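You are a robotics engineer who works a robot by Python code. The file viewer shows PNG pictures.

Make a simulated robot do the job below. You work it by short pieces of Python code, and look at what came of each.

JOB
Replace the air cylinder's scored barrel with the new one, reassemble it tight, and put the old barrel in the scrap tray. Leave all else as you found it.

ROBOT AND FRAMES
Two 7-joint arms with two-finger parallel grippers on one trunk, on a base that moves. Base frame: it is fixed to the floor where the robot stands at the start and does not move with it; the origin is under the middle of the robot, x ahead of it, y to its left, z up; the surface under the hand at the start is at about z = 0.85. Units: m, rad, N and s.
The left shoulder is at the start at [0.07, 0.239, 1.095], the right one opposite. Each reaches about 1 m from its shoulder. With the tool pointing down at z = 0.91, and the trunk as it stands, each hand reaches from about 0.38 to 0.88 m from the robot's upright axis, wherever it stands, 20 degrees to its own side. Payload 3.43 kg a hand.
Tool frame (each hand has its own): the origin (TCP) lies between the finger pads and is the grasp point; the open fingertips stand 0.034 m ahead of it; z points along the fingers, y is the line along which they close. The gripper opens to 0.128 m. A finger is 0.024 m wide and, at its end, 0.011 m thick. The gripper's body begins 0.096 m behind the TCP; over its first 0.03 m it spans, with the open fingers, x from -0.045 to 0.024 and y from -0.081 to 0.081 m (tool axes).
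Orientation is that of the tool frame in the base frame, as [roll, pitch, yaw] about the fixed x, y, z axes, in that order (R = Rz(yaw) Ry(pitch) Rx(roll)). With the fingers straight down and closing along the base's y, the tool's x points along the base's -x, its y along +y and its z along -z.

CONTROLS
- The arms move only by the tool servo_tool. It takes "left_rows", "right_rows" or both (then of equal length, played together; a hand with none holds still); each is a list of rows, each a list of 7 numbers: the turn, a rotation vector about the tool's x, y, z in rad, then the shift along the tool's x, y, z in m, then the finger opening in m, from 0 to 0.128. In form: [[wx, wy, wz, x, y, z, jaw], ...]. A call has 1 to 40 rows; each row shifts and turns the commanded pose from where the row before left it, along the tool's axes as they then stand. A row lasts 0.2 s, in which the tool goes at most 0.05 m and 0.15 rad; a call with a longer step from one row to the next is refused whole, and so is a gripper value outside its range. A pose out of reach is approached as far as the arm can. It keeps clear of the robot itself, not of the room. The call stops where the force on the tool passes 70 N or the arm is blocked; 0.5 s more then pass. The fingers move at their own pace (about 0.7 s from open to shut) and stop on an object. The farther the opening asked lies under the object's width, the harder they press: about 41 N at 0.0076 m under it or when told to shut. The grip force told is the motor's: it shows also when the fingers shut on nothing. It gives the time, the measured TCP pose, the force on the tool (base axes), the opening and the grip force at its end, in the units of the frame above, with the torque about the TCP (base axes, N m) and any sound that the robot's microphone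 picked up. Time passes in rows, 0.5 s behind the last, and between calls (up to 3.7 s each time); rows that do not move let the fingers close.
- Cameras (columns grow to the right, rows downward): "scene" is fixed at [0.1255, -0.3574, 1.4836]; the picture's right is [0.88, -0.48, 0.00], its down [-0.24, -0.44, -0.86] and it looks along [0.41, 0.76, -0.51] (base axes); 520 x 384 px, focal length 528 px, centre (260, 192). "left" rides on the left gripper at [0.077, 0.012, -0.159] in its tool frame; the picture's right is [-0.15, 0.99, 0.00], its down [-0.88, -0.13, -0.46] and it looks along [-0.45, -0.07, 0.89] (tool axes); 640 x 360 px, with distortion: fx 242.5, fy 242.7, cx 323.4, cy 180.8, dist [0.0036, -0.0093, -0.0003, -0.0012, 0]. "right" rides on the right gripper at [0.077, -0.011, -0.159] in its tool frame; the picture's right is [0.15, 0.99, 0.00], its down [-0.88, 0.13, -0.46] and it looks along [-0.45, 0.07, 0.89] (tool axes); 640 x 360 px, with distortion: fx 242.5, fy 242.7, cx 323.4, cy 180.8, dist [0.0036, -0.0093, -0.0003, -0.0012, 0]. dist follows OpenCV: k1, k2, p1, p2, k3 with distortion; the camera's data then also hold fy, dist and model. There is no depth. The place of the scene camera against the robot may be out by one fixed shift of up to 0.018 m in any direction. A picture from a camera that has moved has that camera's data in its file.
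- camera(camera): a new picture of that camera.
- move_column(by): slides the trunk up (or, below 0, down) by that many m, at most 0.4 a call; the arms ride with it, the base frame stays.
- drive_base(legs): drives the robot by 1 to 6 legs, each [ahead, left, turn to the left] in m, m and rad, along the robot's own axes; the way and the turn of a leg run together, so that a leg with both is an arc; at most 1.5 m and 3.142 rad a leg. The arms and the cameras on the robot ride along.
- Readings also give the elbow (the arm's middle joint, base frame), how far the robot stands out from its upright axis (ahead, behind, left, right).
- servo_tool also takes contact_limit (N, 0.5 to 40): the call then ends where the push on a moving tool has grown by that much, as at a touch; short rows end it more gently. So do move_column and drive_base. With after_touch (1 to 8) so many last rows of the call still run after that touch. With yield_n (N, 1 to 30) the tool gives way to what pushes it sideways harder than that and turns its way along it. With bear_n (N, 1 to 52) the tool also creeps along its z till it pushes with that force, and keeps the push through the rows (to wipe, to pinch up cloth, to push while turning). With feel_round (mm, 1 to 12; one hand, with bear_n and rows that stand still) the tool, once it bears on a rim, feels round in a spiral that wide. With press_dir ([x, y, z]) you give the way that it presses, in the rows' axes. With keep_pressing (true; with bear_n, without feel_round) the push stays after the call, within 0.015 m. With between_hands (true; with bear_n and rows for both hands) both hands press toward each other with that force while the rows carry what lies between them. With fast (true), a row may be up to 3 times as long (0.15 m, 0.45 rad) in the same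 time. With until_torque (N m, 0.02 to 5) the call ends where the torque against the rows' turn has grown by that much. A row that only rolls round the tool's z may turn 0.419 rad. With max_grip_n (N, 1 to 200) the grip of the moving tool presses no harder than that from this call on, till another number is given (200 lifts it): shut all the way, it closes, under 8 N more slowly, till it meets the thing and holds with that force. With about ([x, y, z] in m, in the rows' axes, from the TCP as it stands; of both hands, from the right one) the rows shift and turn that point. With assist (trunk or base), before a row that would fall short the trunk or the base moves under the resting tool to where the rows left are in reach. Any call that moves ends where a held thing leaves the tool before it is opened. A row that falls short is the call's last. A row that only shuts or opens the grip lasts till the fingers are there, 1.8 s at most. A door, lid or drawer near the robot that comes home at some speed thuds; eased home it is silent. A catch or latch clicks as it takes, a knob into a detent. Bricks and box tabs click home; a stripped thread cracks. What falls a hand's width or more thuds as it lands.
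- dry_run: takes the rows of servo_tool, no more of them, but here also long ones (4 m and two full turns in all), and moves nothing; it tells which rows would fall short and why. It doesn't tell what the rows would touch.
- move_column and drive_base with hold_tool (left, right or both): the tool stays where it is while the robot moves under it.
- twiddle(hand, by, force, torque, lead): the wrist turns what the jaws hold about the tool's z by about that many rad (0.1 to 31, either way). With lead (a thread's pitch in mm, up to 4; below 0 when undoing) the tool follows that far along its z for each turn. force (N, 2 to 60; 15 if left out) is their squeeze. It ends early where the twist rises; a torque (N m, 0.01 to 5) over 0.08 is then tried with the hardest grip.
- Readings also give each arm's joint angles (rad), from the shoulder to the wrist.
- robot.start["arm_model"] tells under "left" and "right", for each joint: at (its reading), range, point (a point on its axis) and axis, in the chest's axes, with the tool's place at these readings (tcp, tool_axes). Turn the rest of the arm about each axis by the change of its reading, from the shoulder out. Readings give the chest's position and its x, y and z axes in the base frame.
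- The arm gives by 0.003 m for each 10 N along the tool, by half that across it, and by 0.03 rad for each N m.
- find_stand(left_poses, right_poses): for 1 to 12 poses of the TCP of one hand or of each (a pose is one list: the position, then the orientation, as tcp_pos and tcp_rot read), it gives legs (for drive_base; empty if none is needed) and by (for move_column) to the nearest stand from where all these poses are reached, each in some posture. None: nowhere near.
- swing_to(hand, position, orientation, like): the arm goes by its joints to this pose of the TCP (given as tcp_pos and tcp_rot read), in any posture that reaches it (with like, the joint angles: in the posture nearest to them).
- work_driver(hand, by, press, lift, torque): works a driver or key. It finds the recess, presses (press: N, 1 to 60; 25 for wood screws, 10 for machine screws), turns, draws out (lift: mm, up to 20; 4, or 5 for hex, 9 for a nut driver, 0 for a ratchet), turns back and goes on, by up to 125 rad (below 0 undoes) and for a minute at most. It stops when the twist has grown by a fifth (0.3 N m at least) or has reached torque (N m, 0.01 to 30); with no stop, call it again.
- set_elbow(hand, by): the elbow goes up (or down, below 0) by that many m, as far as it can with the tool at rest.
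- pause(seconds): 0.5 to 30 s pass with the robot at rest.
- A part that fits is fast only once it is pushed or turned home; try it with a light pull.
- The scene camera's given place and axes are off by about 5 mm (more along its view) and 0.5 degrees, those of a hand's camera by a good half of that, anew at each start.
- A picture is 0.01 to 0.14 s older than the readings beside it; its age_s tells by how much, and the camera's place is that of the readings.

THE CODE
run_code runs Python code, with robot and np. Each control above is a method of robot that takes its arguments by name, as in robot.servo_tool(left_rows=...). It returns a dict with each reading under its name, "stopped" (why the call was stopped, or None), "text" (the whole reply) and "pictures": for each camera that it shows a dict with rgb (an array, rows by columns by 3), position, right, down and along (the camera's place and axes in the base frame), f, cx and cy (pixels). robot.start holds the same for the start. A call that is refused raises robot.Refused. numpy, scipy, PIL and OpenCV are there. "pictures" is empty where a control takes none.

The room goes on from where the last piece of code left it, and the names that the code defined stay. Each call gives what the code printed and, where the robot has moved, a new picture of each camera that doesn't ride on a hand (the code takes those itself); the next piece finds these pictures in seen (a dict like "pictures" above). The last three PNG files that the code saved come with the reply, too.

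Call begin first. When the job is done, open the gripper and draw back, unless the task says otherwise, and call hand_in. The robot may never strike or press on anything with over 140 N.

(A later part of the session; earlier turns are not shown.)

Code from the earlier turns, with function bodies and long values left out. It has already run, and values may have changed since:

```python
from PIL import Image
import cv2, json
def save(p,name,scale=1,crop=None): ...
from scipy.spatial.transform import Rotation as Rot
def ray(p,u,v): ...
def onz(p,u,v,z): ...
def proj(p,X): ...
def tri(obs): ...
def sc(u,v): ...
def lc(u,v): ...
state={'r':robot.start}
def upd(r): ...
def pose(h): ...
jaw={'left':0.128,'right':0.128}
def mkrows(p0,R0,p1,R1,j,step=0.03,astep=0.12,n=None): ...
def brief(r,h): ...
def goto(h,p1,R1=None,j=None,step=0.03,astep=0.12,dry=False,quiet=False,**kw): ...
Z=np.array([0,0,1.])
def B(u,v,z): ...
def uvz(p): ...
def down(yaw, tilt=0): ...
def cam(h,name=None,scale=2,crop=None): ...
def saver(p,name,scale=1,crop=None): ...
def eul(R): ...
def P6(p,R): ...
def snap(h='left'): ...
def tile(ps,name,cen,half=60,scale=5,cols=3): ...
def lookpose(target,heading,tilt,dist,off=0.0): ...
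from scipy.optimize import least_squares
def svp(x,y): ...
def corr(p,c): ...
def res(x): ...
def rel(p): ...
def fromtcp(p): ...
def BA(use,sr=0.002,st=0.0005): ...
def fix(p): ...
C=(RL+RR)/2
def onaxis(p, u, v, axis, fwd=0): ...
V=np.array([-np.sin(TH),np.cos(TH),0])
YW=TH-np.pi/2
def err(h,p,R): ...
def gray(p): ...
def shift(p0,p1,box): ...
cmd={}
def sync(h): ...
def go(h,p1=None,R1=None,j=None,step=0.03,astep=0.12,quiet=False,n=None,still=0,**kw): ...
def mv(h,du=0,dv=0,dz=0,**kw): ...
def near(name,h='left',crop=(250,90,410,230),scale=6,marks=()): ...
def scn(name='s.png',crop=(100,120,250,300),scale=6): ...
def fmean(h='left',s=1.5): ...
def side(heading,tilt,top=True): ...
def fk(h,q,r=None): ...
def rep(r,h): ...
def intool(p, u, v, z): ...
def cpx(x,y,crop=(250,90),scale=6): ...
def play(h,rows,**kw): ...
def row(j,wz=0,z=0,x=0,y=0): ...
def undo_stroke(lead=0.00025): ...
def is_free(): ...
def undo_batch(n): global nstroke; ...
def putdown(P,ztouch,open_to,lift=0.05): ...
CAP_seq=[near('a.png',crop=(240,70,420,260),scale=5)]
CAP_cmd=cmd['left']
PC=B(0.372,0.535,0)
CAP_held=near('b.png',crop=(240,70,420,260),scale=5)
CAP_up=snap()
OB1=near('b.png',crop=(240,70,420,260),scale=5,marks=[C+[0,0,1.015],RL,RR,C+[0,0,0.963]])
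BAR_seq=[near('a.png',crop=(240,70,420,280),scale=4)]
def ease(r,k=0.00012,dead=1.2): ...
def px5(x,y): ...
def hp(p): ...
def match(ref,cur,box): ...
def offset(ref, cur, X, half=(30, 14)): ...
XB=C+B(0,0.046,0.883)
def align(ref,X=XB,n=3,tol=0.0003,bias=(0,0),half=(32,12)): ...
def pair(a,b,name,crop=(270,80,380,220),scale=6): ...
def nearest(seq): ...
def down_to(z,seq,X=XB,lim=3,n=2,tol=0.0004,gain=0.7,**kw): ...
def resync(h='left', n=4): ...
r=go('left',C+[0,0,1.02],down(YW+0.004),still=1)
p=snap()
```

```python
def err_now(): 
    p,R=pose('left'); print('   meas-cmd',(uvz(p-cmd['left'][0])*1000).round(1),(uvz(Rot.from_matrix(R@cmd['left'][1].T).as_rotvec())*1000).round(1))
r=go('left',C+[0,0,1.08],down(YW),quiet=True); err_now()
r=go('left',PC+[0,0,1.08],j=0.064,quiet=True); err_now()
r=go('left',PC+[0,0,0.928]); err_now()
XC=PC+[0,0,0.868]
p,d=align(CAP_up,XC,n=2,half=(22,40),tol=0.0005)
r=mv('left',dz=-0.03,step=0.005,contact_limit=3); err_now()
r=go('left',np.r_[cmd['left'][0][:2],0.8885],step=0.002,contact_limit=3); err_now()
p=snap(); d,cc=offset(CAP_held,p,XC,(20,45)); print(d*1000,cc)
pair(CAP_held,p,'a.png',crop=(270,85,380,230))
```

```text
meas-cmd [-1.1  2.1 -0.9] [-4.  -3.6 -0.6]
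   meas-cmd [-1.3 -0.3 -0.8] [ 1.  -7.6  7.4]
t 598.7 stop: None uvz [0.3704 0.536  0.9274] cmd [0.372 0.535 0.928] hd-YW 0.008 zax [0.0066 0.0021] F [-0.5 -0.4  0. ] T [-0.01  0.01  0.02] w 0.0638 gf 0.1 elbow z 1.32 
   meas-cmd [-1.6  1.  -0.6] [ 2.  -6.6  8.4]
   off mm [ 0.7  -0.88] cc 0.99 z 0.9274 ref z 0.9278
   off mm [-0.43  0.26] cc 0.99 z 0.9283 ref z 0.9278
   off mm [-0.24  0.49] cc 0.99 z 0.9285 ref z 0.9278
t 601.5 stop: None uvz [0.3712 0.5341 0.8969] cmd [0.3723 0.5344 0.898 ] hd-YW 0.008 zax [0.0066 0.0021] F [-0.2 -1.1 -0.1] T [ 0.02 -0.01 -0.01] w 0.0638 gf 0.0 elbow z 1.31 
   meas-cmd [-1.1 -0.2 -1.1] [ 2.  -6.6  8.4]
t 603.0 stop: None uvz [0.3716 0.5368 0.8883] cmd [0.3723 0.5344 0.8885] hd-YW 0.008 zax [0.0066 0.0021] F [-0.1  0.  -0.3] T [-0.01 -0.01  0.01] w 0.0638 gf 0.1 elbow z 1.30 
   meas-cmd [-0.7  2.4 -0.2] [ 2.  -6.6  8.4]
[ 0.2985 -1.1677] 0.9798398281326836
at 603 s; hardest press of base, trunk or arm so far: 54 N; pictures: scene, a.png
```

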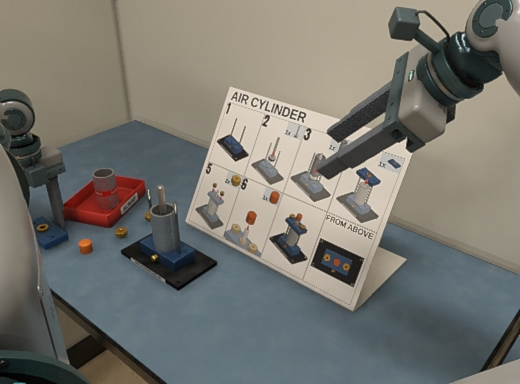

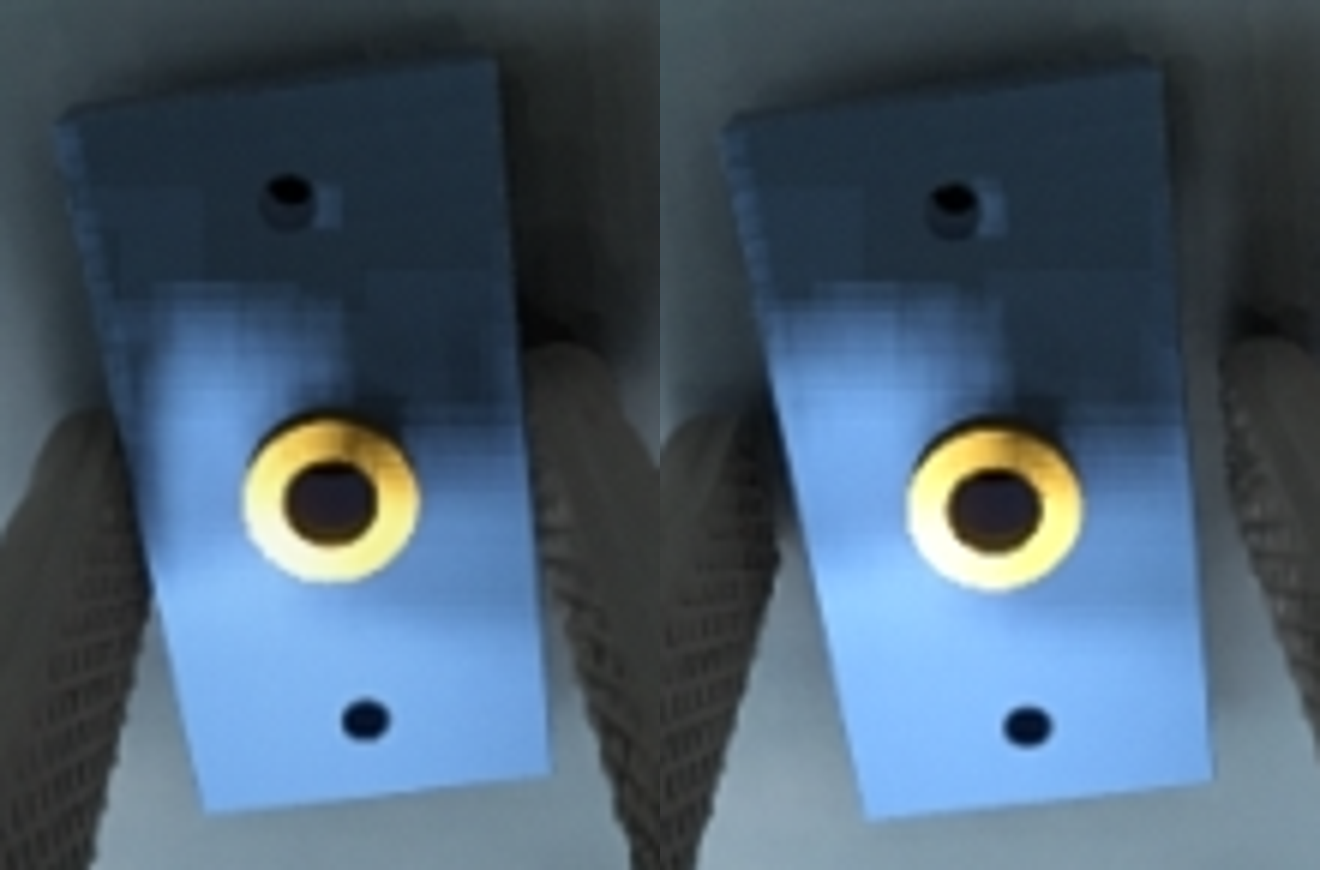

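```python
cmd['left']=(cmd['left'][0],Rot.from_rotvec(B(0,-0.004,0.005)).as_matrix()@cmd['left'][1])
r=go('left',R1=down(YW+0.001),still=1); err_now()
p,d=align(CAP_held,XC,n=3,half=(20,45),tol=0.0004)
r=go('left',j=0.054,still=1,quiet=True)
r=go('left',j=0.0,still=2,max_grip_n=200)
assert 0.049<r['left_grip_width']<0.054
r=mv('left',dz=0.02,step=0.004)
CAP2=snap(); d,cc=offset(CAP_held,CAP2,XC,(20,45)); print(d*1000,cc)
pair(CAP_seq[-1],CAP2,'a.png',crop=(270,85,380,230))
```

```text
t 603.4 stop: None uvz [0.3719 0.5365 0.8882] cmd [0.3723 0.5344 0.8885] hd-YW 0.000 zax [0.0046 0.001 ] F [-0.   0.4 -1.3] T [ 0.02 -0.02 -0.02] w 0.0638 gf 0.1 elbow z 1.30 
   meas-cmd [-0.3  2.1 -0.3] [ 1.  -4.6 -0.6]
   off mm [ 0.01 -1.01] cc 0.98 z 0.8882 ref z 0.8879
   off mm [0.08 0.1 ] cc 0.99 z 0.8887 ref z 0.8879
t 606.1 stop: None uvz [0.3713 0.5342 0.8885] cmd [0.3723 0.5334 0.8885] hd-YW -0.003 zax [ 0.0006 -0.001 ] F [-1.   0.3  0.6] T [ 0.01 -0.04  0.02] w 0.0518 gf 41.1 elbow z 1.30 
t 607.9 stop: None uvz [0.3717 0.5336 0.9077] cmd [0.3723 0.5334 0.9085] hd-YW -0.003 zax [ 0.0006 -0.001 ] F [-0.6 -0.1 -1.2] T [-0.06  0.01  0.  ] w 0.0518 gf 41.2 elbow z 1.31 
[ 0.0689 -0.5366] 0.9692601036331236
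at 608 s; hardest press of base, trunk or arm so far: 54 N; pictures: scene, a.png
```

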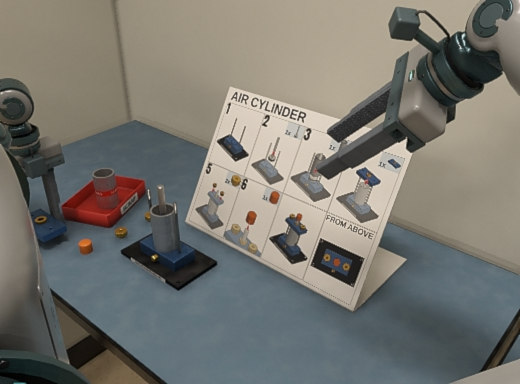

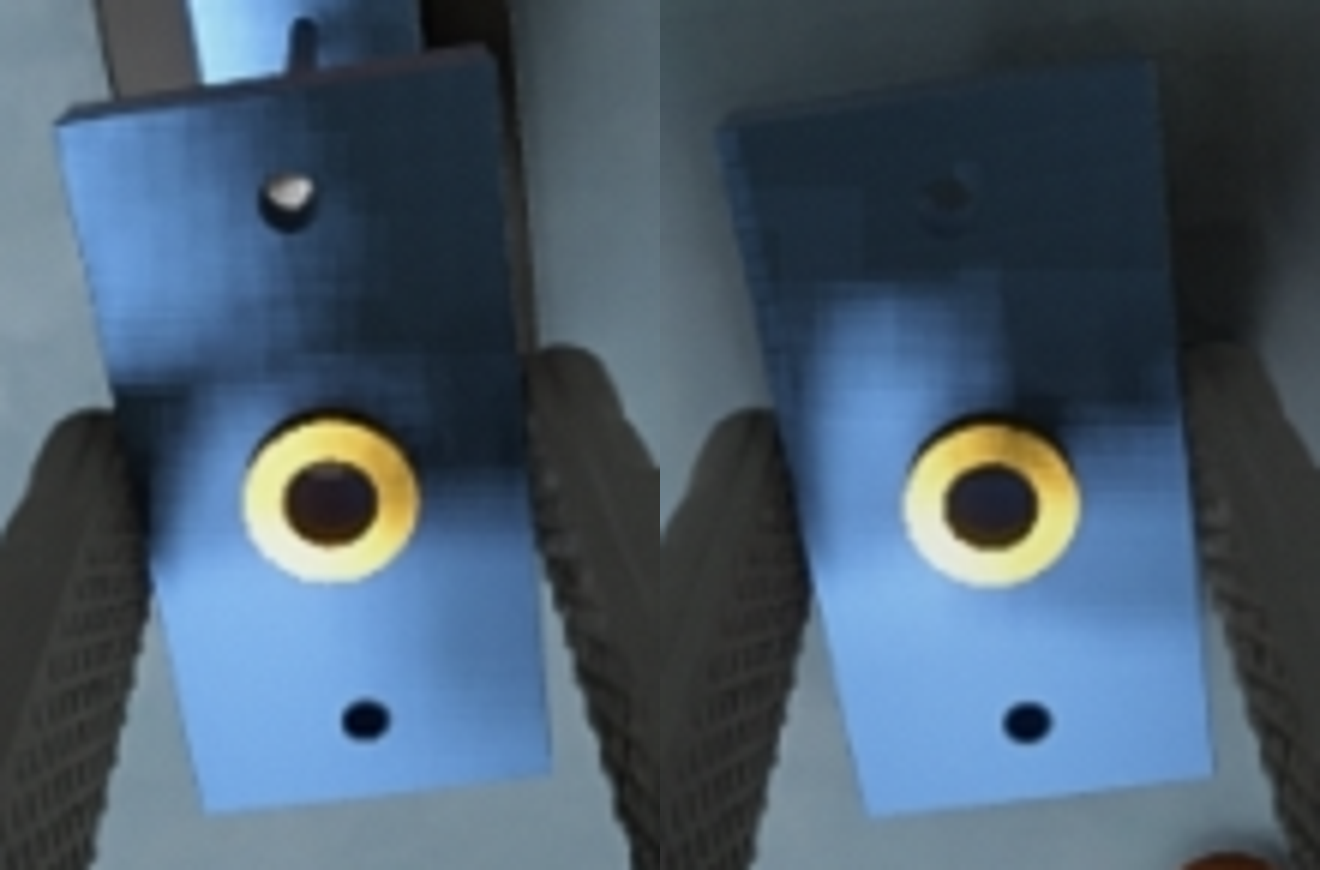

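```python
bp0=np.array([0.4396,0.551,0.85]); bdir=np.array([0.1498,-0.3944,0]); bup=np.array([0.7002,0.2046,1.1322])-bp0
bn=np.cross(bdir,bup); bn/=np.linalg.norm(bn)
def scene_point(q,u,v):
    o,d=ray(q,u,v)
    t=(bp0-o)@bn/(d@bn)
    if t>0:
        X=o+t*d; w=uvz(X)
        if 0.856<X[2]<1.12 and -0.05<w[1]<0.36: return X
    X=onz(q,u,v,0.883); w=uvz(X-C)
    if abs(w[0])<0.031 and abs(w[1])<0.056: return X
    X=onz(q,u,v,0.858); w=uvz(X-C)
    if abs(w[0])<0.055 and abs(w[1])<0.09 and (abs(w[0])>0.036 or abs(w[1])>0.066): return X
    return None
def g8(p): return cv2.cvtColor(p['rgb'],cv2.COLOR_RGB2GRAY)
def relpose(ref,cur,mask,show=None):
    q=fix(ref); a=g8(ref); b=g8(cur)
    f=cv2.goodFeaturesToTrack(a,300,0.01,5,mask=mask)[:,0]
    keep=[(x,scene_point(q,*x)) for x in f]; keep=[k for k in keep if k[1] is not None]
    f=np.float32([k[0] for k in keep]); X=np.array([k[1] for k in keep])
    g0=np.float32(proj(fix(cur),X))
    n=lambda p:np.clip(128+hp(p)*160,0,255).astype(np.uint8)
    g,st,e=cv2.calcOpticalFlowPyrLK(n(ref),n(cur),f,g0.copy(),winSize=(11,11),maxLevel=1,flags=cv2.OPTFLOW_USE_INITIAL_FLOW,criteria=(3,50,0.001))
    ok=st[:,0]>0; X=X[ok]; g=g[ok]; f=f[ok]
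    def camat(x):
        z=dict(ref); z['tcp']=ref['tcp']+x[:3]; z['R']=Rot.from_rotvec(x[3:]).as_matrix()@ref['R']; return z
    x0=np.r_[cur['tcp']-ref['tcp'],0,0,0]
    s=least_squares(lambda x:(proj(fix(camat(x)),X)-g).ravel(),x0,loss='cauchy',f_scale=0.2)
    e=np.linalg.norm(s.fun.reshape(-1,2),axis=1)
    if show:
        im=cv2.resize(cur['rgb'],None,fx=2,fy=2)
        for x,ee in zip(g,e): cv2.circle(im,(int(x[0]*2),int(x[1]*2)),3,(0,255,0) if ee<0.4 else (255,0,0),1)
        Image.fromarray(im).save(show)
    z=camat(s.x); return z['tcp'],z['R'],(len(e),float(np.median(e).round(2)))
MASK=np.zeros((360,640),np.uint8)
cv2.fillPoly(MASK,[np.int32([[240,6],[634,6],[634,230],[545,222],[430,222],[405,185],[385,150],[372,135],[365,85],[350,85],[270,98],[262,140],[240,140]])],255)
print([round(float(p['tcp'][2]),4) for p in CAP_seq])
# test on the removal pictures themselves
for k in range(3,len(CAP_seq)-1):
    pp,RRr,info=relpose(CAP_seq[k+1],CAP_seq[k],MASK)
    print(k,(uvz(pp-CAP_seq[k+1]['tcp'])*1000).round(2),(uvz(Rot.from_matrix(RRr@CAP_seq[k+1]['R'].T).as_rotvec())*1000).round(1),info)
r=go('left',PC+[0,0,1.085],quiet=True)
r=go('left',CAP_cmd[0]+Z*0.02,CAP_cmd[1],still=1); err_now()
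r=go('left',CAP_cmd[0],step=0.005,contact_limit=3); err_now()
p=snap(); ref=CAP_seq[-2]
pp,RRr,info=relpose(ref,p,MASK,'l.png'); print((uvz(pp-ref['tcp'])*1000).round(2),(uvz(Rot.from_matrix(RRr@ref['R'].T).as_rotvec())*1000).round(1),info)
pair(ref,p,'a.png',crop=(270,70,380,225)); scn();
```

```text
[0.9989, 1.0007, 1.0036, 1.0047, 1.0123, 1.0185, 1.0242, 1.0316, 1.0372, 1.043, 1.0482, 1.055, 1.0607, 1.0813]
3 [-0.25 -0.51 -6.3 ] [ 3.  -0.4  3.5] (123, 0.13)
4 [ 0.21  0.26 -5.98] [ 0.3  1.9 -0.9] (138, 0.11)
5 [-0.56 -0.64 -5.57] [ 2.9 -0.2  3.3] (138, 0.13)
6 [-0.18 -0.16 -5.22] [0.1 0.8 0.4] (137, 0.1)
7 [ 0.42  0.03 -6.51] [0.9 1.3 0.6] (143, 0.12)
8 [ 0.25  0.29 -5.23] [1.2 0.8 1.1] (147, 0.11)
9 [-0.98 -0.25 -4.95] [1.4 1.  0.5] (156, 0.11)
10 [-0.02 -0.66 -6.42] [0.4 0.4 0.5] (155, 0.12)
11 [ 0.44  0.19 -6.02] [1.7 0.2 0.9] (165, 0.12)
12 [ -0.32  -0.25 -18.11] [5.3 3.  3.7] (171, 0.24)
t 612.2 stop: None uvz [0.4889 0.2849 1.0807] cmd [0.489  0.2841 1.082 ] hd-YW -0.003 zax [ 0.0016 -0.001 ] F [-0.5 -0.4 -2.5] T [ 0.   -0.02  0.  ] w 0.0518 gf 41.1 elbow z 1.20 
   meas-cmd [-0.1  0.9 -1.3] [-1.  -1.6 -5.6]
t 613.7 stop: None uvz [0.4886 0.2846 1.0601] cmd [0.489  0.2841 1.062 ] hd-YW -0.003 zax [ 0.0006 -0.001 ] F [-0.2  0.2 -1.9] T [0.04 0.   0.  ] w 0.0518 gf 41.0 elbow z 1.21 
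   meas-cmd [-0.4  0.6 -1.9] [-1.  -0.6 -5.6]
[ 0.39  1.74 -1.86] [-1.2  3.  -3.1] (165, 0.08)
at 614 s; hardest press of base, trunk or arm so far: 54 N; pictures: scene, l.png, a.png, s.png
```

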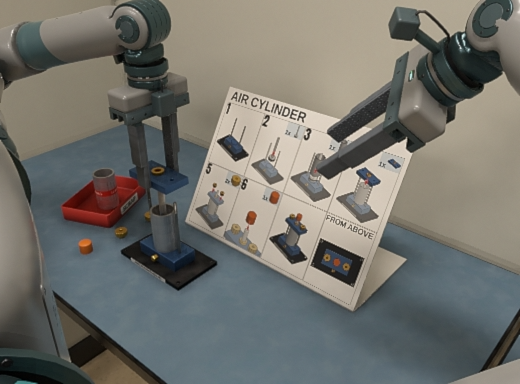

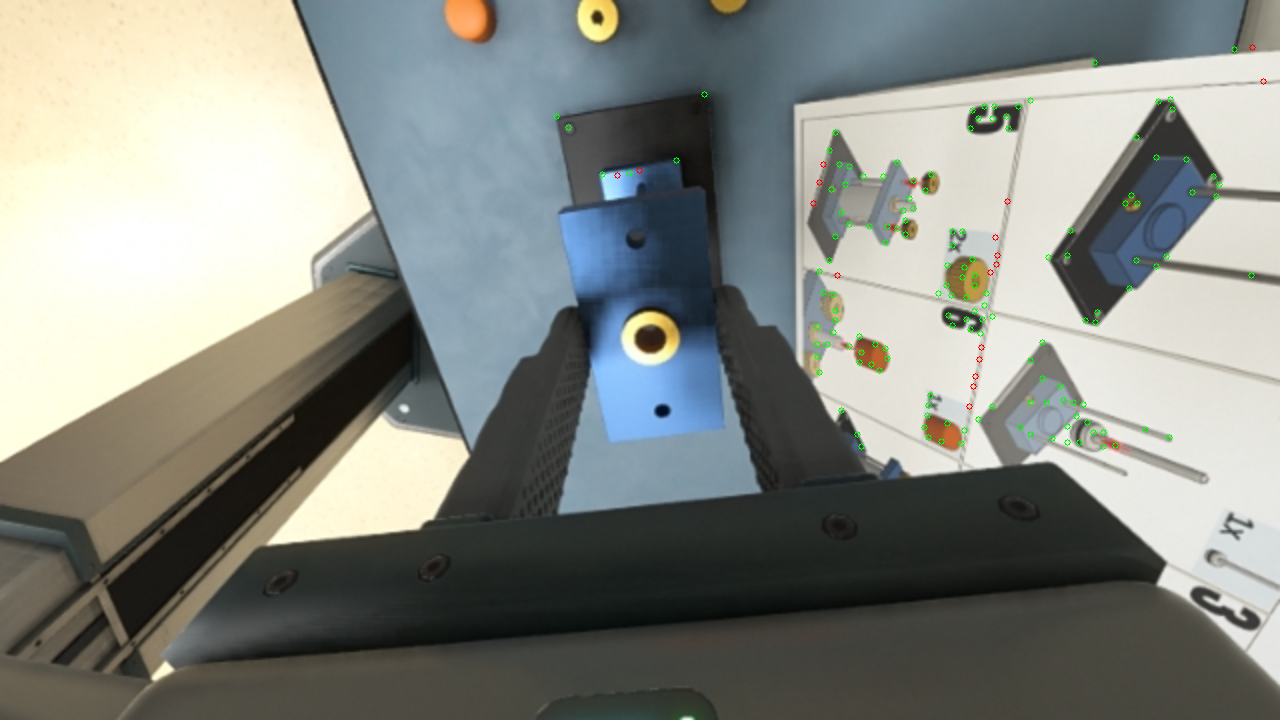

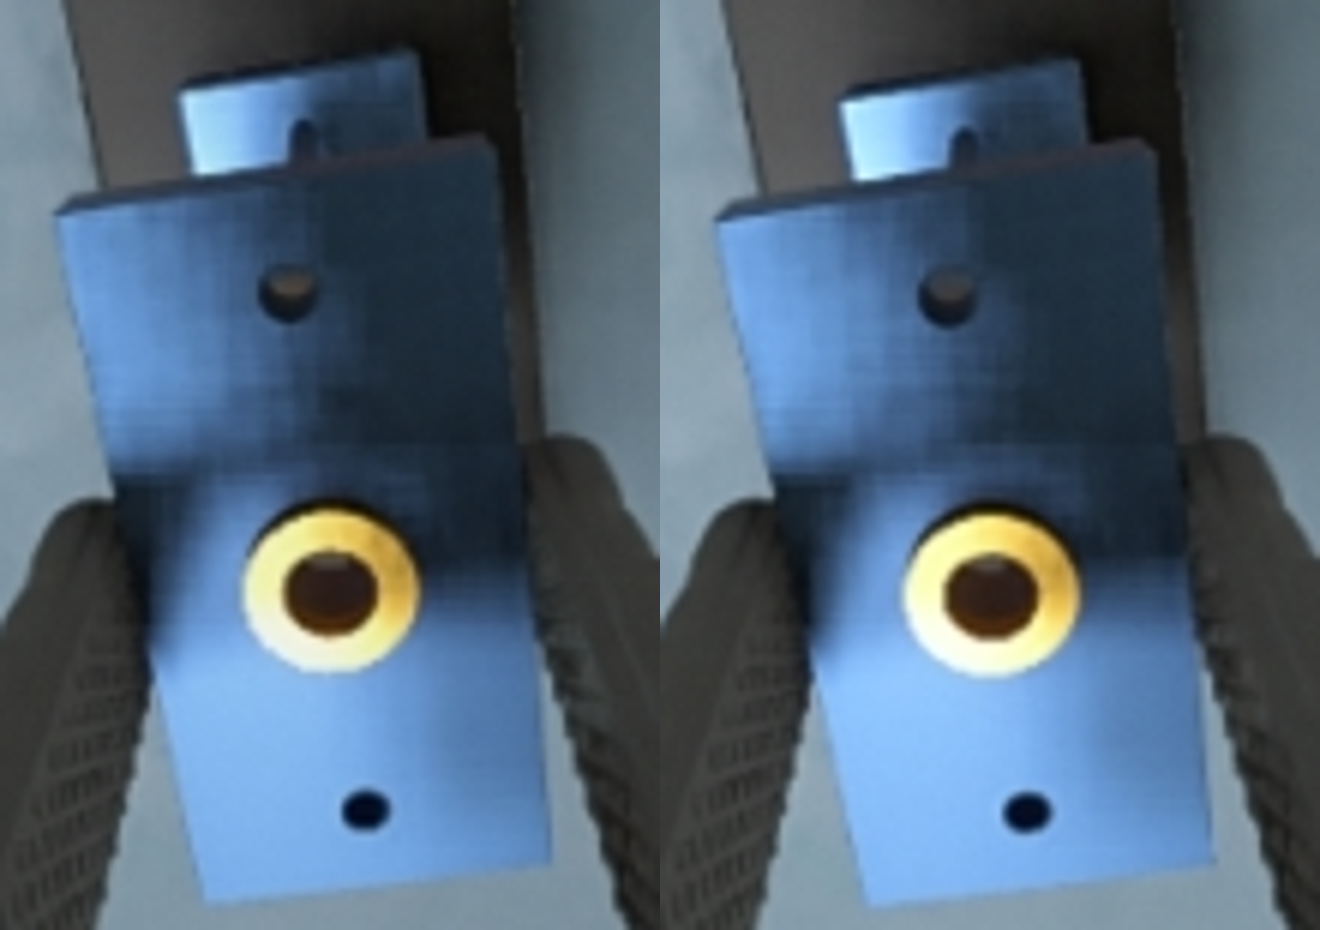

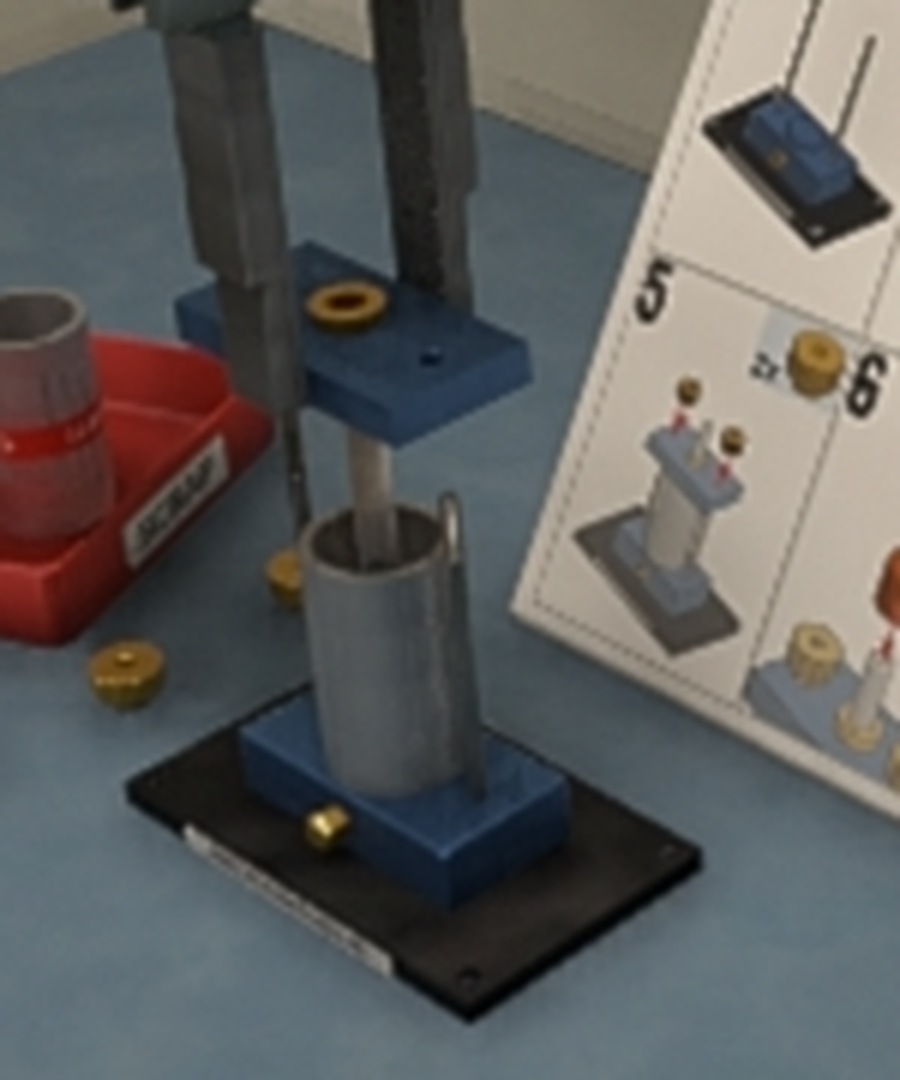

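```python
def chain(seq,mask):
    out=[dict(seq[0])]
    for p in seq[1:]:
        prev=out[-1]; pp,RRr,info=relpose(prev,p,mask); z=dict(p); z['tcp']=pp; z['R']=RRr; out.append(z)
    return out
CAPc=chain(CAP_seq[:-1],MASK)
tip=lambda z,L=0.036: z['tcp']+z['R'][:,2]*L
for z in CAPc: print(uvz(tip(z)),(uvz(Rot.from_matrix(z['R']@down(YW).T).as_rotvec())*1000).round(1))
tgt=np.mean([tip(z) for z in CAPc[:8]],0)+V*0.0004
Rt=Rot.from_matrix([z['R'] for z in CAPc[:8]]).mean().as_matrix()
def vis(seq,mask):
    p=snap(); ref=min(seq,key=lambda z:abs(z['tcp'][2]-p['tcp'][2])); pp,RRr,info=relpose(ref,p,mask)
    z=dict(p); z['tcp']=pp; z['R']=RRr; z['info']=info; return z
def servo(seq,mask,tgt,Rt,L,n=3,tol=0.0003,gain=0.7,rot=True):
    for i in range(n+1):
        z=vis(seq,mask); d=uvz(tgt-tip(z,L)); w=Rot.from_matrix(Rt@z['R'].T).as_rotvec()
        print('   off mm',(d[:2]*1000).round(2),'rot',(uvz(w)*1000).round(1),'z %.4f'%z['tcp'][2],z['info'])
        if (np.linalg.norm(d[:2])<tol and (not rot or np.linalg.norm(w)<0.006)) or i==n: return z
        R1=cmd['left'][1]; dp=B(d[0],d[1],0)*gain
        if rot and np.linalg.norm(w)>0.004:
            R1=Rot.from_rotvec(0.6*w).as_matrix()@R1; dp=dp-(R1-cmd['left'][1])[:,2]*L*[1,1,0]
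        go('left',cmd['left'][0]+dp,R1,still=1,quiet=True)
z=servo(CAPc,MASK,tgt,Rt,0.036)
r=mv('left',dz=-0.003,step=0.001,contact_limit=3)
z=servo(CAPc,MASK,tgt,Rt,0.036)
```

```text
[0.4886 0.2824 0.9629] [ 4.  -8.6  7.4]
[0.4886 0.2828 0.9647] [ 4.5 -6.4  6.7]
[0.4886 0.2829 0.9672] [ 4.2 -7.1  6.3]
[0.4886 0.2828 0.9695] [ 4.4 -8.8  6. ]
[0.4888 0.2832 0.9758] [ 0.9 -8.2  2.1]
[0.4886 0.283  0.9818] [  0.6 -10.5   3.1]
[0.4891 0.2836 0.9873] [ -2.4 -10.7  -0.4]
[0.4893 0.2838 0.9926] [ -2.3 -11.1  -0.8]
[0.4888 0.2838 0.999 ] [ -3.6 -12.9  -1.5]
[0.4886 0.2835 1.0042] [ -5.  -13.8  -2.7]
[0.4894 0.2838 1.0091] [ -6.6 -15.2  -3.2]
[0.4893 0.2845 1.0155] [ -7.2 -16.   -3.6]
[0.4888 0.2844 1.0215] [ -9.1 -16.5  -4.6]
   off mm [-0.31 -2.6 ] rot [12.1  4.4 11.6] z 1.0557 (165, 0.08)
   off mm [ 0.27 -1.51] rot [1.9 2.9 4.1] z 1.0559 (165, 0.09)
   off mm [ 0.36 -0.32] rot [2.9 3.1 4.8] z 1.0563 (165, 0.08)
   off mm [-0.42  0.  ] rot [ 3.8  2.  -1.6] z 1.0566 (165, 0.09)
t 616.3 stop: None uvz [0.4885 0.2827 1.0574] cmd [0.4895 0.2806 1.059 ] hd-YW 0.016 zax [-0.0018  0.012 ] F [ 0.3  0.2 -2.4] T [ 0.02 -0.02  0.  ] w 0.0518 gf 40.7 elbow z 1.20 
   off mm [-0.41  0.08] rot [ 3.   0.4 -3.8] z 1.0543 (165, 0.11)
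   off mm [ 0.25 -0.06] rot [ 3.3  0.8 -4.2] z 1.0537 (165, 0.11)
at 617 s; hardest press of base, trunk or arm so far: 54 N; pictures: scene
```

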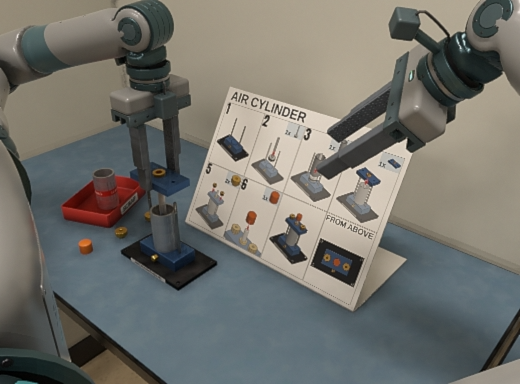

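```python
def servo2(seq,mask,L,bias=np.zeros(3),n=3,tol=0.0003,gain=0.7,rot=True,ref=None):
    for i in range(n+1):
        p=snap(); rf=ref or min(seq,key=lambda z:abs(z['tcp'][2]-p['tcp'][2])); pp,RRr,info=relpose(rf,p,mask)
        d=uvz(tip(rf,L)+bias-(pp+RRr[:,2]*L)); w=Rot.from_matrix(rf['R']@RRr.T).as_rotvec()
        print('   off mm',(d*1000).round(2),'rot',(uvz(w)*1000).round(1),'ref z %.4f'%rf['tcp'][2],info)
        if (np.linalg.norm(d[:2])<tol and (not rot or np.linalg.norm(w)<0.006)) or i==n: return p,d,w
        R1=cmd['left'][1]; dp=B(d[0],d[1],0)*gain
        if rot and np.linalg.norm(w)>0.004:
            R1=Rot.from_rotvec(0.6*w).as_matrix()@R1; dp=dp-(R1-cmd['left'][1])[:,2]*L*[1,1,0]
        go('left',cmd['left'][0]+dp,R1,still=1,quiet=True)
bias=V*0.0004
p,d,w=servo2(CAP_seq,MASK,0.036,bias,n=5,ref=CAP_seq[11]); rep(state['r'],'left')
```

```text
off mm [ 0.73  1.52 -2.1 ] rot [ -5.9  -6.1 -11.9] ref z 1.0550 (155, 0.08)
   off mm [ 0.8   0.96 -2.19] rot [-5.8 -6.6 -4.2] ref z 1.0550 (155, 0.06)
   off mm [-0.67  0.57 -2.28] rot [-0.3 -2.7  4.5] ref z 1.0550 (155, 0.1)
   off mm [-0.02  0.53 -1.98] rot [ 0.9 -2.7  4.7] ref z 1.0550 (155, 0.1)
   off mm [ 0.01 -0.26 -2.27] rot [-4.2  2.  -4.2] ref z 1.0550 (155, 0.09)
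   off mm [-0.03 -0.28 -2.27] rot [-4.2  2.1 -4. ] ref z 1.0550 (155, 0.09)
t 619.2 stop: None uvz [0.4873 0.2828 1.0579] cmd [0.4894 0.2832 1.059 ] hd-YW 0.008 zax [0.0075 0.0091] F [-0.7  0.2 -1.8] T [-0.    0.02  0.01] w 0.0518 gf 40.9 elbow z 1.21
at 619 s; hardest press of base, trunk or arm so far: 54 N; pictures: scene
```

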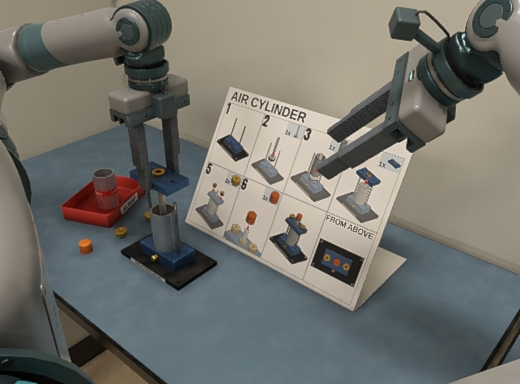

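```python
for i in range(7):
    r=mv('left',dz=-0.002,step=0.001,contact_limit=3)
    if r['stopped']: break
    p,d,w=servo2(CAP_seq,MASK,0.036,bias,n=1 if i<4 else 0,tol=0.0005,gain=0.6,rot=False)
p=snap(); pair(nearest(CAP_seq),p,'a.png',crop=(270,70,380,225)); scn();
```

```text
t 620.3 stop: None uvz [0.4878 0.2852 1.0551] cmd [0.4894 0.2832 1.057 ] hd-YW 0.008 zax [0.0075 0.0091] F [-0.6  0.2 -1.7] T [-0.   -0.03  0.  ] w 0.0518 gf 40.6 elbow z 1.21 
   off mm [ 0.65 -0.5   0.  ] rot [-4.8  1.3 -4. ] ref z 1.0550 (155, 0.08)
   off mm [-0.78  0.05 -0.03] rot [-4.8  1.8 -4.4] ref z 1.0550 (155, 0.09)
t 621.7 stop: None uvz [0.4879 0.2833 1.0546] cmd [0.4898 0.2829 1.055 ] hd-YW 0.008 zax [0.0075 0.0091] F [-0.3 -0.5 -2.7] T [ 0.02 -0.02  0.01] w 0.0518 gf 40.8 elbow z 1.21 
   off mm [-0.19  0.27  0.53] rot [-4.4  1.8 -4.2] ref z 1.0550 (155, 0.07)
t 622.4 stop: None uvz [0.4884 0.2832 1.0519] cmd [0.4898 0.2829 1.053 ] hd-YW 0.008 zax [0.0075 0.0091] F [ 0.6  0.6 -2. ] T [ 0.04 -0.01  0.02] w 0.0518 gf 42.1 elbow z 1.21 
   off mm [-0.36 -0.24  2.47] rot [-4.6  1.8 -4.3] ref z 1.0550 (155, 0.09)
t 623.3 stop: None uvz [0.4885 0.2836 1.0506] cmd [0.4898 0.2829 1.051 ] hd-YW 0.008 zax [0.0075 0.0091] F [-0.3  0.3 -2.4] T [-0.02  0.04  0.02] w 0.0518 gf 40.9 elbow z 1.21 
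   off mm [-0.31 -0.38 -1.92] rot [-5.   1.3 -3.7] ref z 1.0482 (157, 0.09)
t 624.5 stop: None uvz [0.4896 0.2836 1.047 ] cmd [0.4898 0.2829 1.049 ] hd-YW 0.008 zax [0.0075 0.0091] F [ 0.2 -0.9 -2.1] T [-0.02  0.04  0.02] w 0.0518 gf 40.8 elbow z 1.21 
   off mm [-0.34 -0.91  0.39] rot [-5.9  1.1 -4.6] ref z 1.0482 (157, 0.07)
t 625.4 stop: None uvz [0.4883 0.2827 1.0452] cmd [0.4898 0.2829 1.047 ] hd-YW 0.008 zax [0.0075 0.0091] F [-0.4  0.5 -1.8] T [-0.02  0.02  0.05] w 0.0518 gf 41.1 elbow z 1.21 
   off mm [-1.25 -0.62 -2.59] rot [-4.4  1.2 -4.4] ref z 1.0430 (148, 0.09)
t 626.4 stop: None uvz [0.489  0.2849 1.0425] cmd [0.4898 0.2829 1.045 ] hd-YW 0.008 zax [0.0075 0.0091] F [-0.  -0.1 -2.1] T [-0.    0.02  0.01] w 0.0518 gf 40.8 elbow z 1.21 
   off mm [-1.77 -1.06 -0.21] rot [-4.7  1.8 -5.5] ref z 1.0430 (148, 0.09)
at 626 s; hardest press of base, trunk or arm so far: 54 N; pictures: scene, a.png, s.png
```

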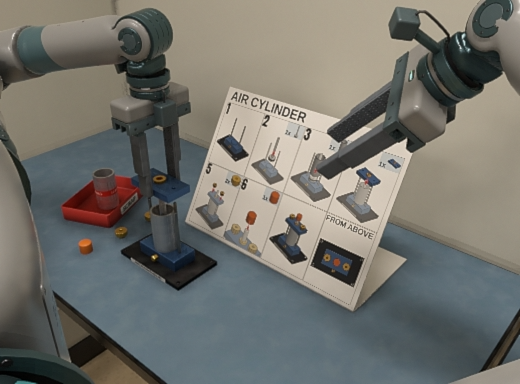

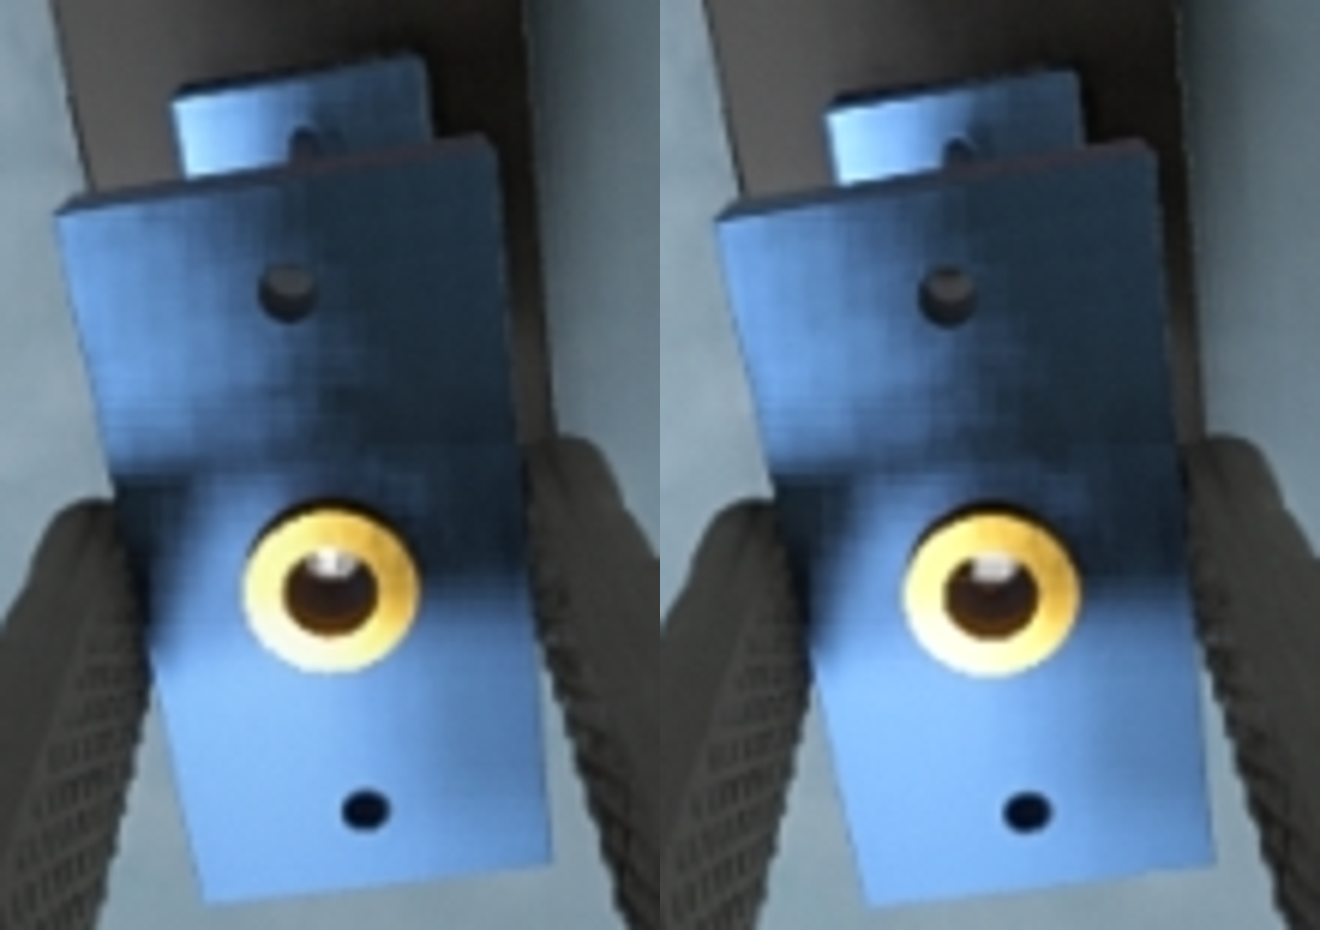

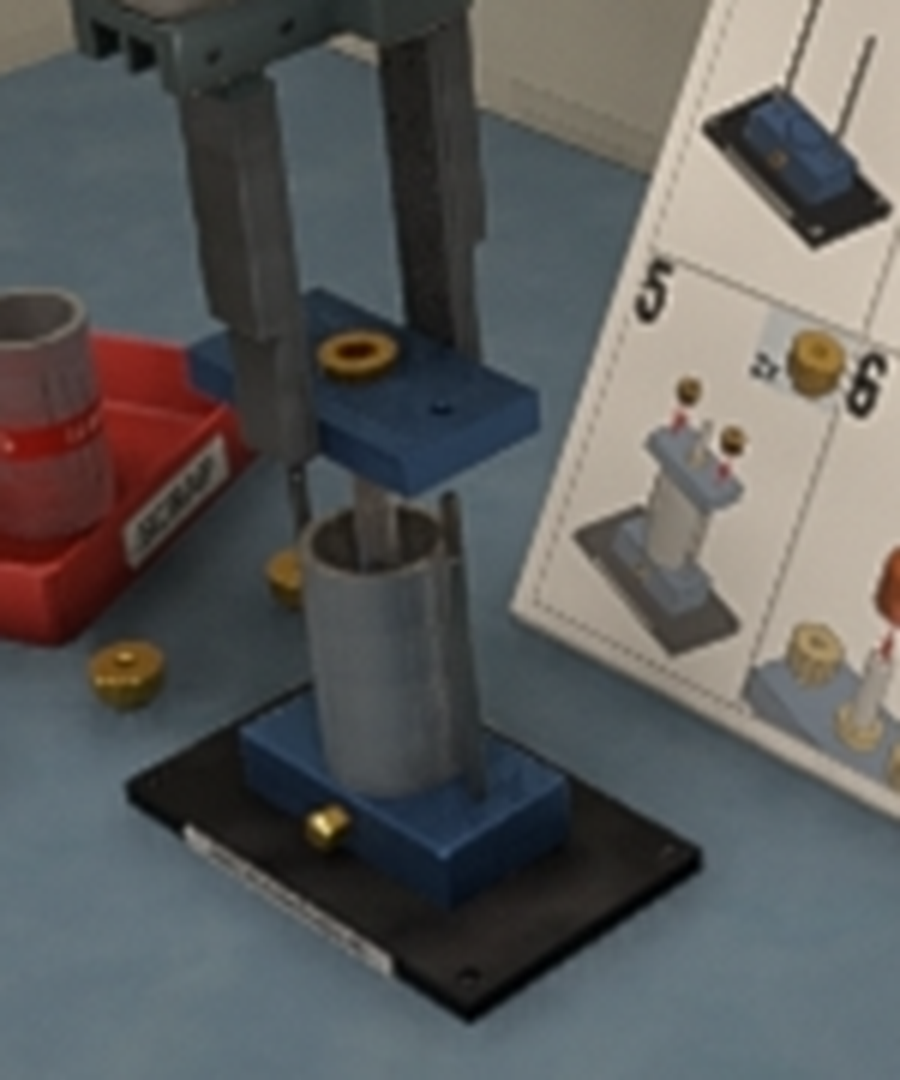

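```python
r=mv('left',du=-0.0007,dv=-0.0005,R1=Rot.from_rotvec(B(-0.002,0.001,-0.003)).as_matrix()@cmd['left'][1],quiet=True)
for dz,n in [(-0.006,2),(-0.004,3),(-0.002,1),(-0.002,1),(-0.002,0),(-0.003,0),(-0.003,0)]:
    r=mv('left',dz=dz,step=0.001,contact_limit=3.5)
    if r['stopped']: break
    p,d,w=servo2(CAP_seq,MASK,0.036,bias,n=n,tol=0.0004,gain=0.6,rot=False)
p=snap(); pair(nearest(CAP_seq),p,'a.png',crop=(270,70,380,225)); scn();
```

```text
t 629.4 stop: None uvz [0.488  0.2826 1.0367] cmd [0.4891 0.2824 1.039 ] hd-YW -0.003 zax [-0.0016  0.001 ] F [ 0.2 -0.2 -1.9] T [-0.03  0.01 -0.01] w 0.0518 gf 40.8 elbow z 1.21 
   off mm [0.87 0.66 0.78] rot [ 1.3 -5.9  4. ] ref z 1.0372 (143, 0.07)
   off mm [0.7  0.16 0.56] rot [ 1.6 -6.2  4.1] ref z 1.0372 (143, 0.06)
   off mm [-0.4  -0.37  0.56] rot [ 1.  -5.8  3.5] ref z 1.0372 (143, 0.06)
t 632.0 stop: None uvz [0.4883 0.2835 1.033 ] cmd [0.49   0.2829 1.035 ] hd-YW -0.003 zax [-0.0016  0.001 ] F [ 0.3  0.1 -2.4] T [-0.01 -0.01  0.03] w 0.0518 gf 41.4 elbow z 1.21 
   off mm [ 0.12 -0.29 -2.63] rot [ 1.5 -4.5  4.3] ref z 1.0316 (137, 0.08)
t 632.9 stop: None uvz [0.4879 0.2849 1.0304] cmd [0.49   0.2829 1.033 ] hd-YW -0.003 zax [-0.0016  0.001 ] F [ 0.6  0.2 -2. ] T [-0.02  0.01  0.01] w 0.0518 gf 40.9 elbow z 1.21 
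   off mm [ 0.83 -0.38 -0.88] rot [ 1.  -5.1  4.3] ref z 1.0316 (137, 0.05)
   off mm [ 0.24 -0.12 -0.3 ] rot [ 1.5 -5.4  4. ] ref z 1.0316 (137, 0.05)
t 634.4 stop: None uvz [0.4894 0.2829 1.029 ] cmd [0.4905 0.2827 1.031 ] hd-YW -0.003 zax [-0.0016  0.001 ] F [ 0.6 -0.5 -2.3] T [ 0.01 -0.04 -0.02] w 0.0518 gf 40.6 elbow z 1.21 
   off mm [-0.1   0.57  0.88] rot [ 1.1 -5.3  3.7] ref z 1.0316 (137, 0.05)
   off mm [-0.02  0.23  1.67] rot [ 0.9 -5.3  3.9] ref z 1.0316 (137, 0.07)
t 635.7 stop: None uvz [0.4888 0.2841 1.0258] cmd [0.4905 0.283  1.029 ] hd-YW -0.003 zax [-0.0016 -0.001 ] F [-1.6 -1.1 -1.1] T [-0.04  0.03  0.03] w 0.0518 gf 41.1 elbow z 1.21 
   off mm [-0.18 -0.13 -2.08] rot [ 0.7 -5.   3.4] ref z 1.0242 (141, 0.08)
t 636.7 stop: None uvz [0.4893 0.2833 1.0242] cmd [0.4905 0.283  1.026 ] hd-YW -0.001 zax [-0.0016 -0.001 ] F [-1.2 -1.5 -2.4] T [-0.05  0.03  0.06] w 0.0518 gf 41.0 elbow z 1.21 
   off mm [-0.22 -0.08  0.92] rot [ 0.9 -5.7  1.7] ref z 1.0242 (141, 0.07)
t 638.1 stop: touch stopped in row 3 ( uvz [0.4881 0.2843 1.0213] cmd [0.4881 0.2843 1.0213] hd-YW -0.003 zax [-0.0016 -0.001 ] F [-0.1 -2.4 -1.9] T [-0.04  0.01  0.01] w 0.0518 gf 40.8 elbow z 1.21
at 638 s; hardest press of base, trunk or arm so far: 54 N; pictures: scene, a.png, s.png
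```

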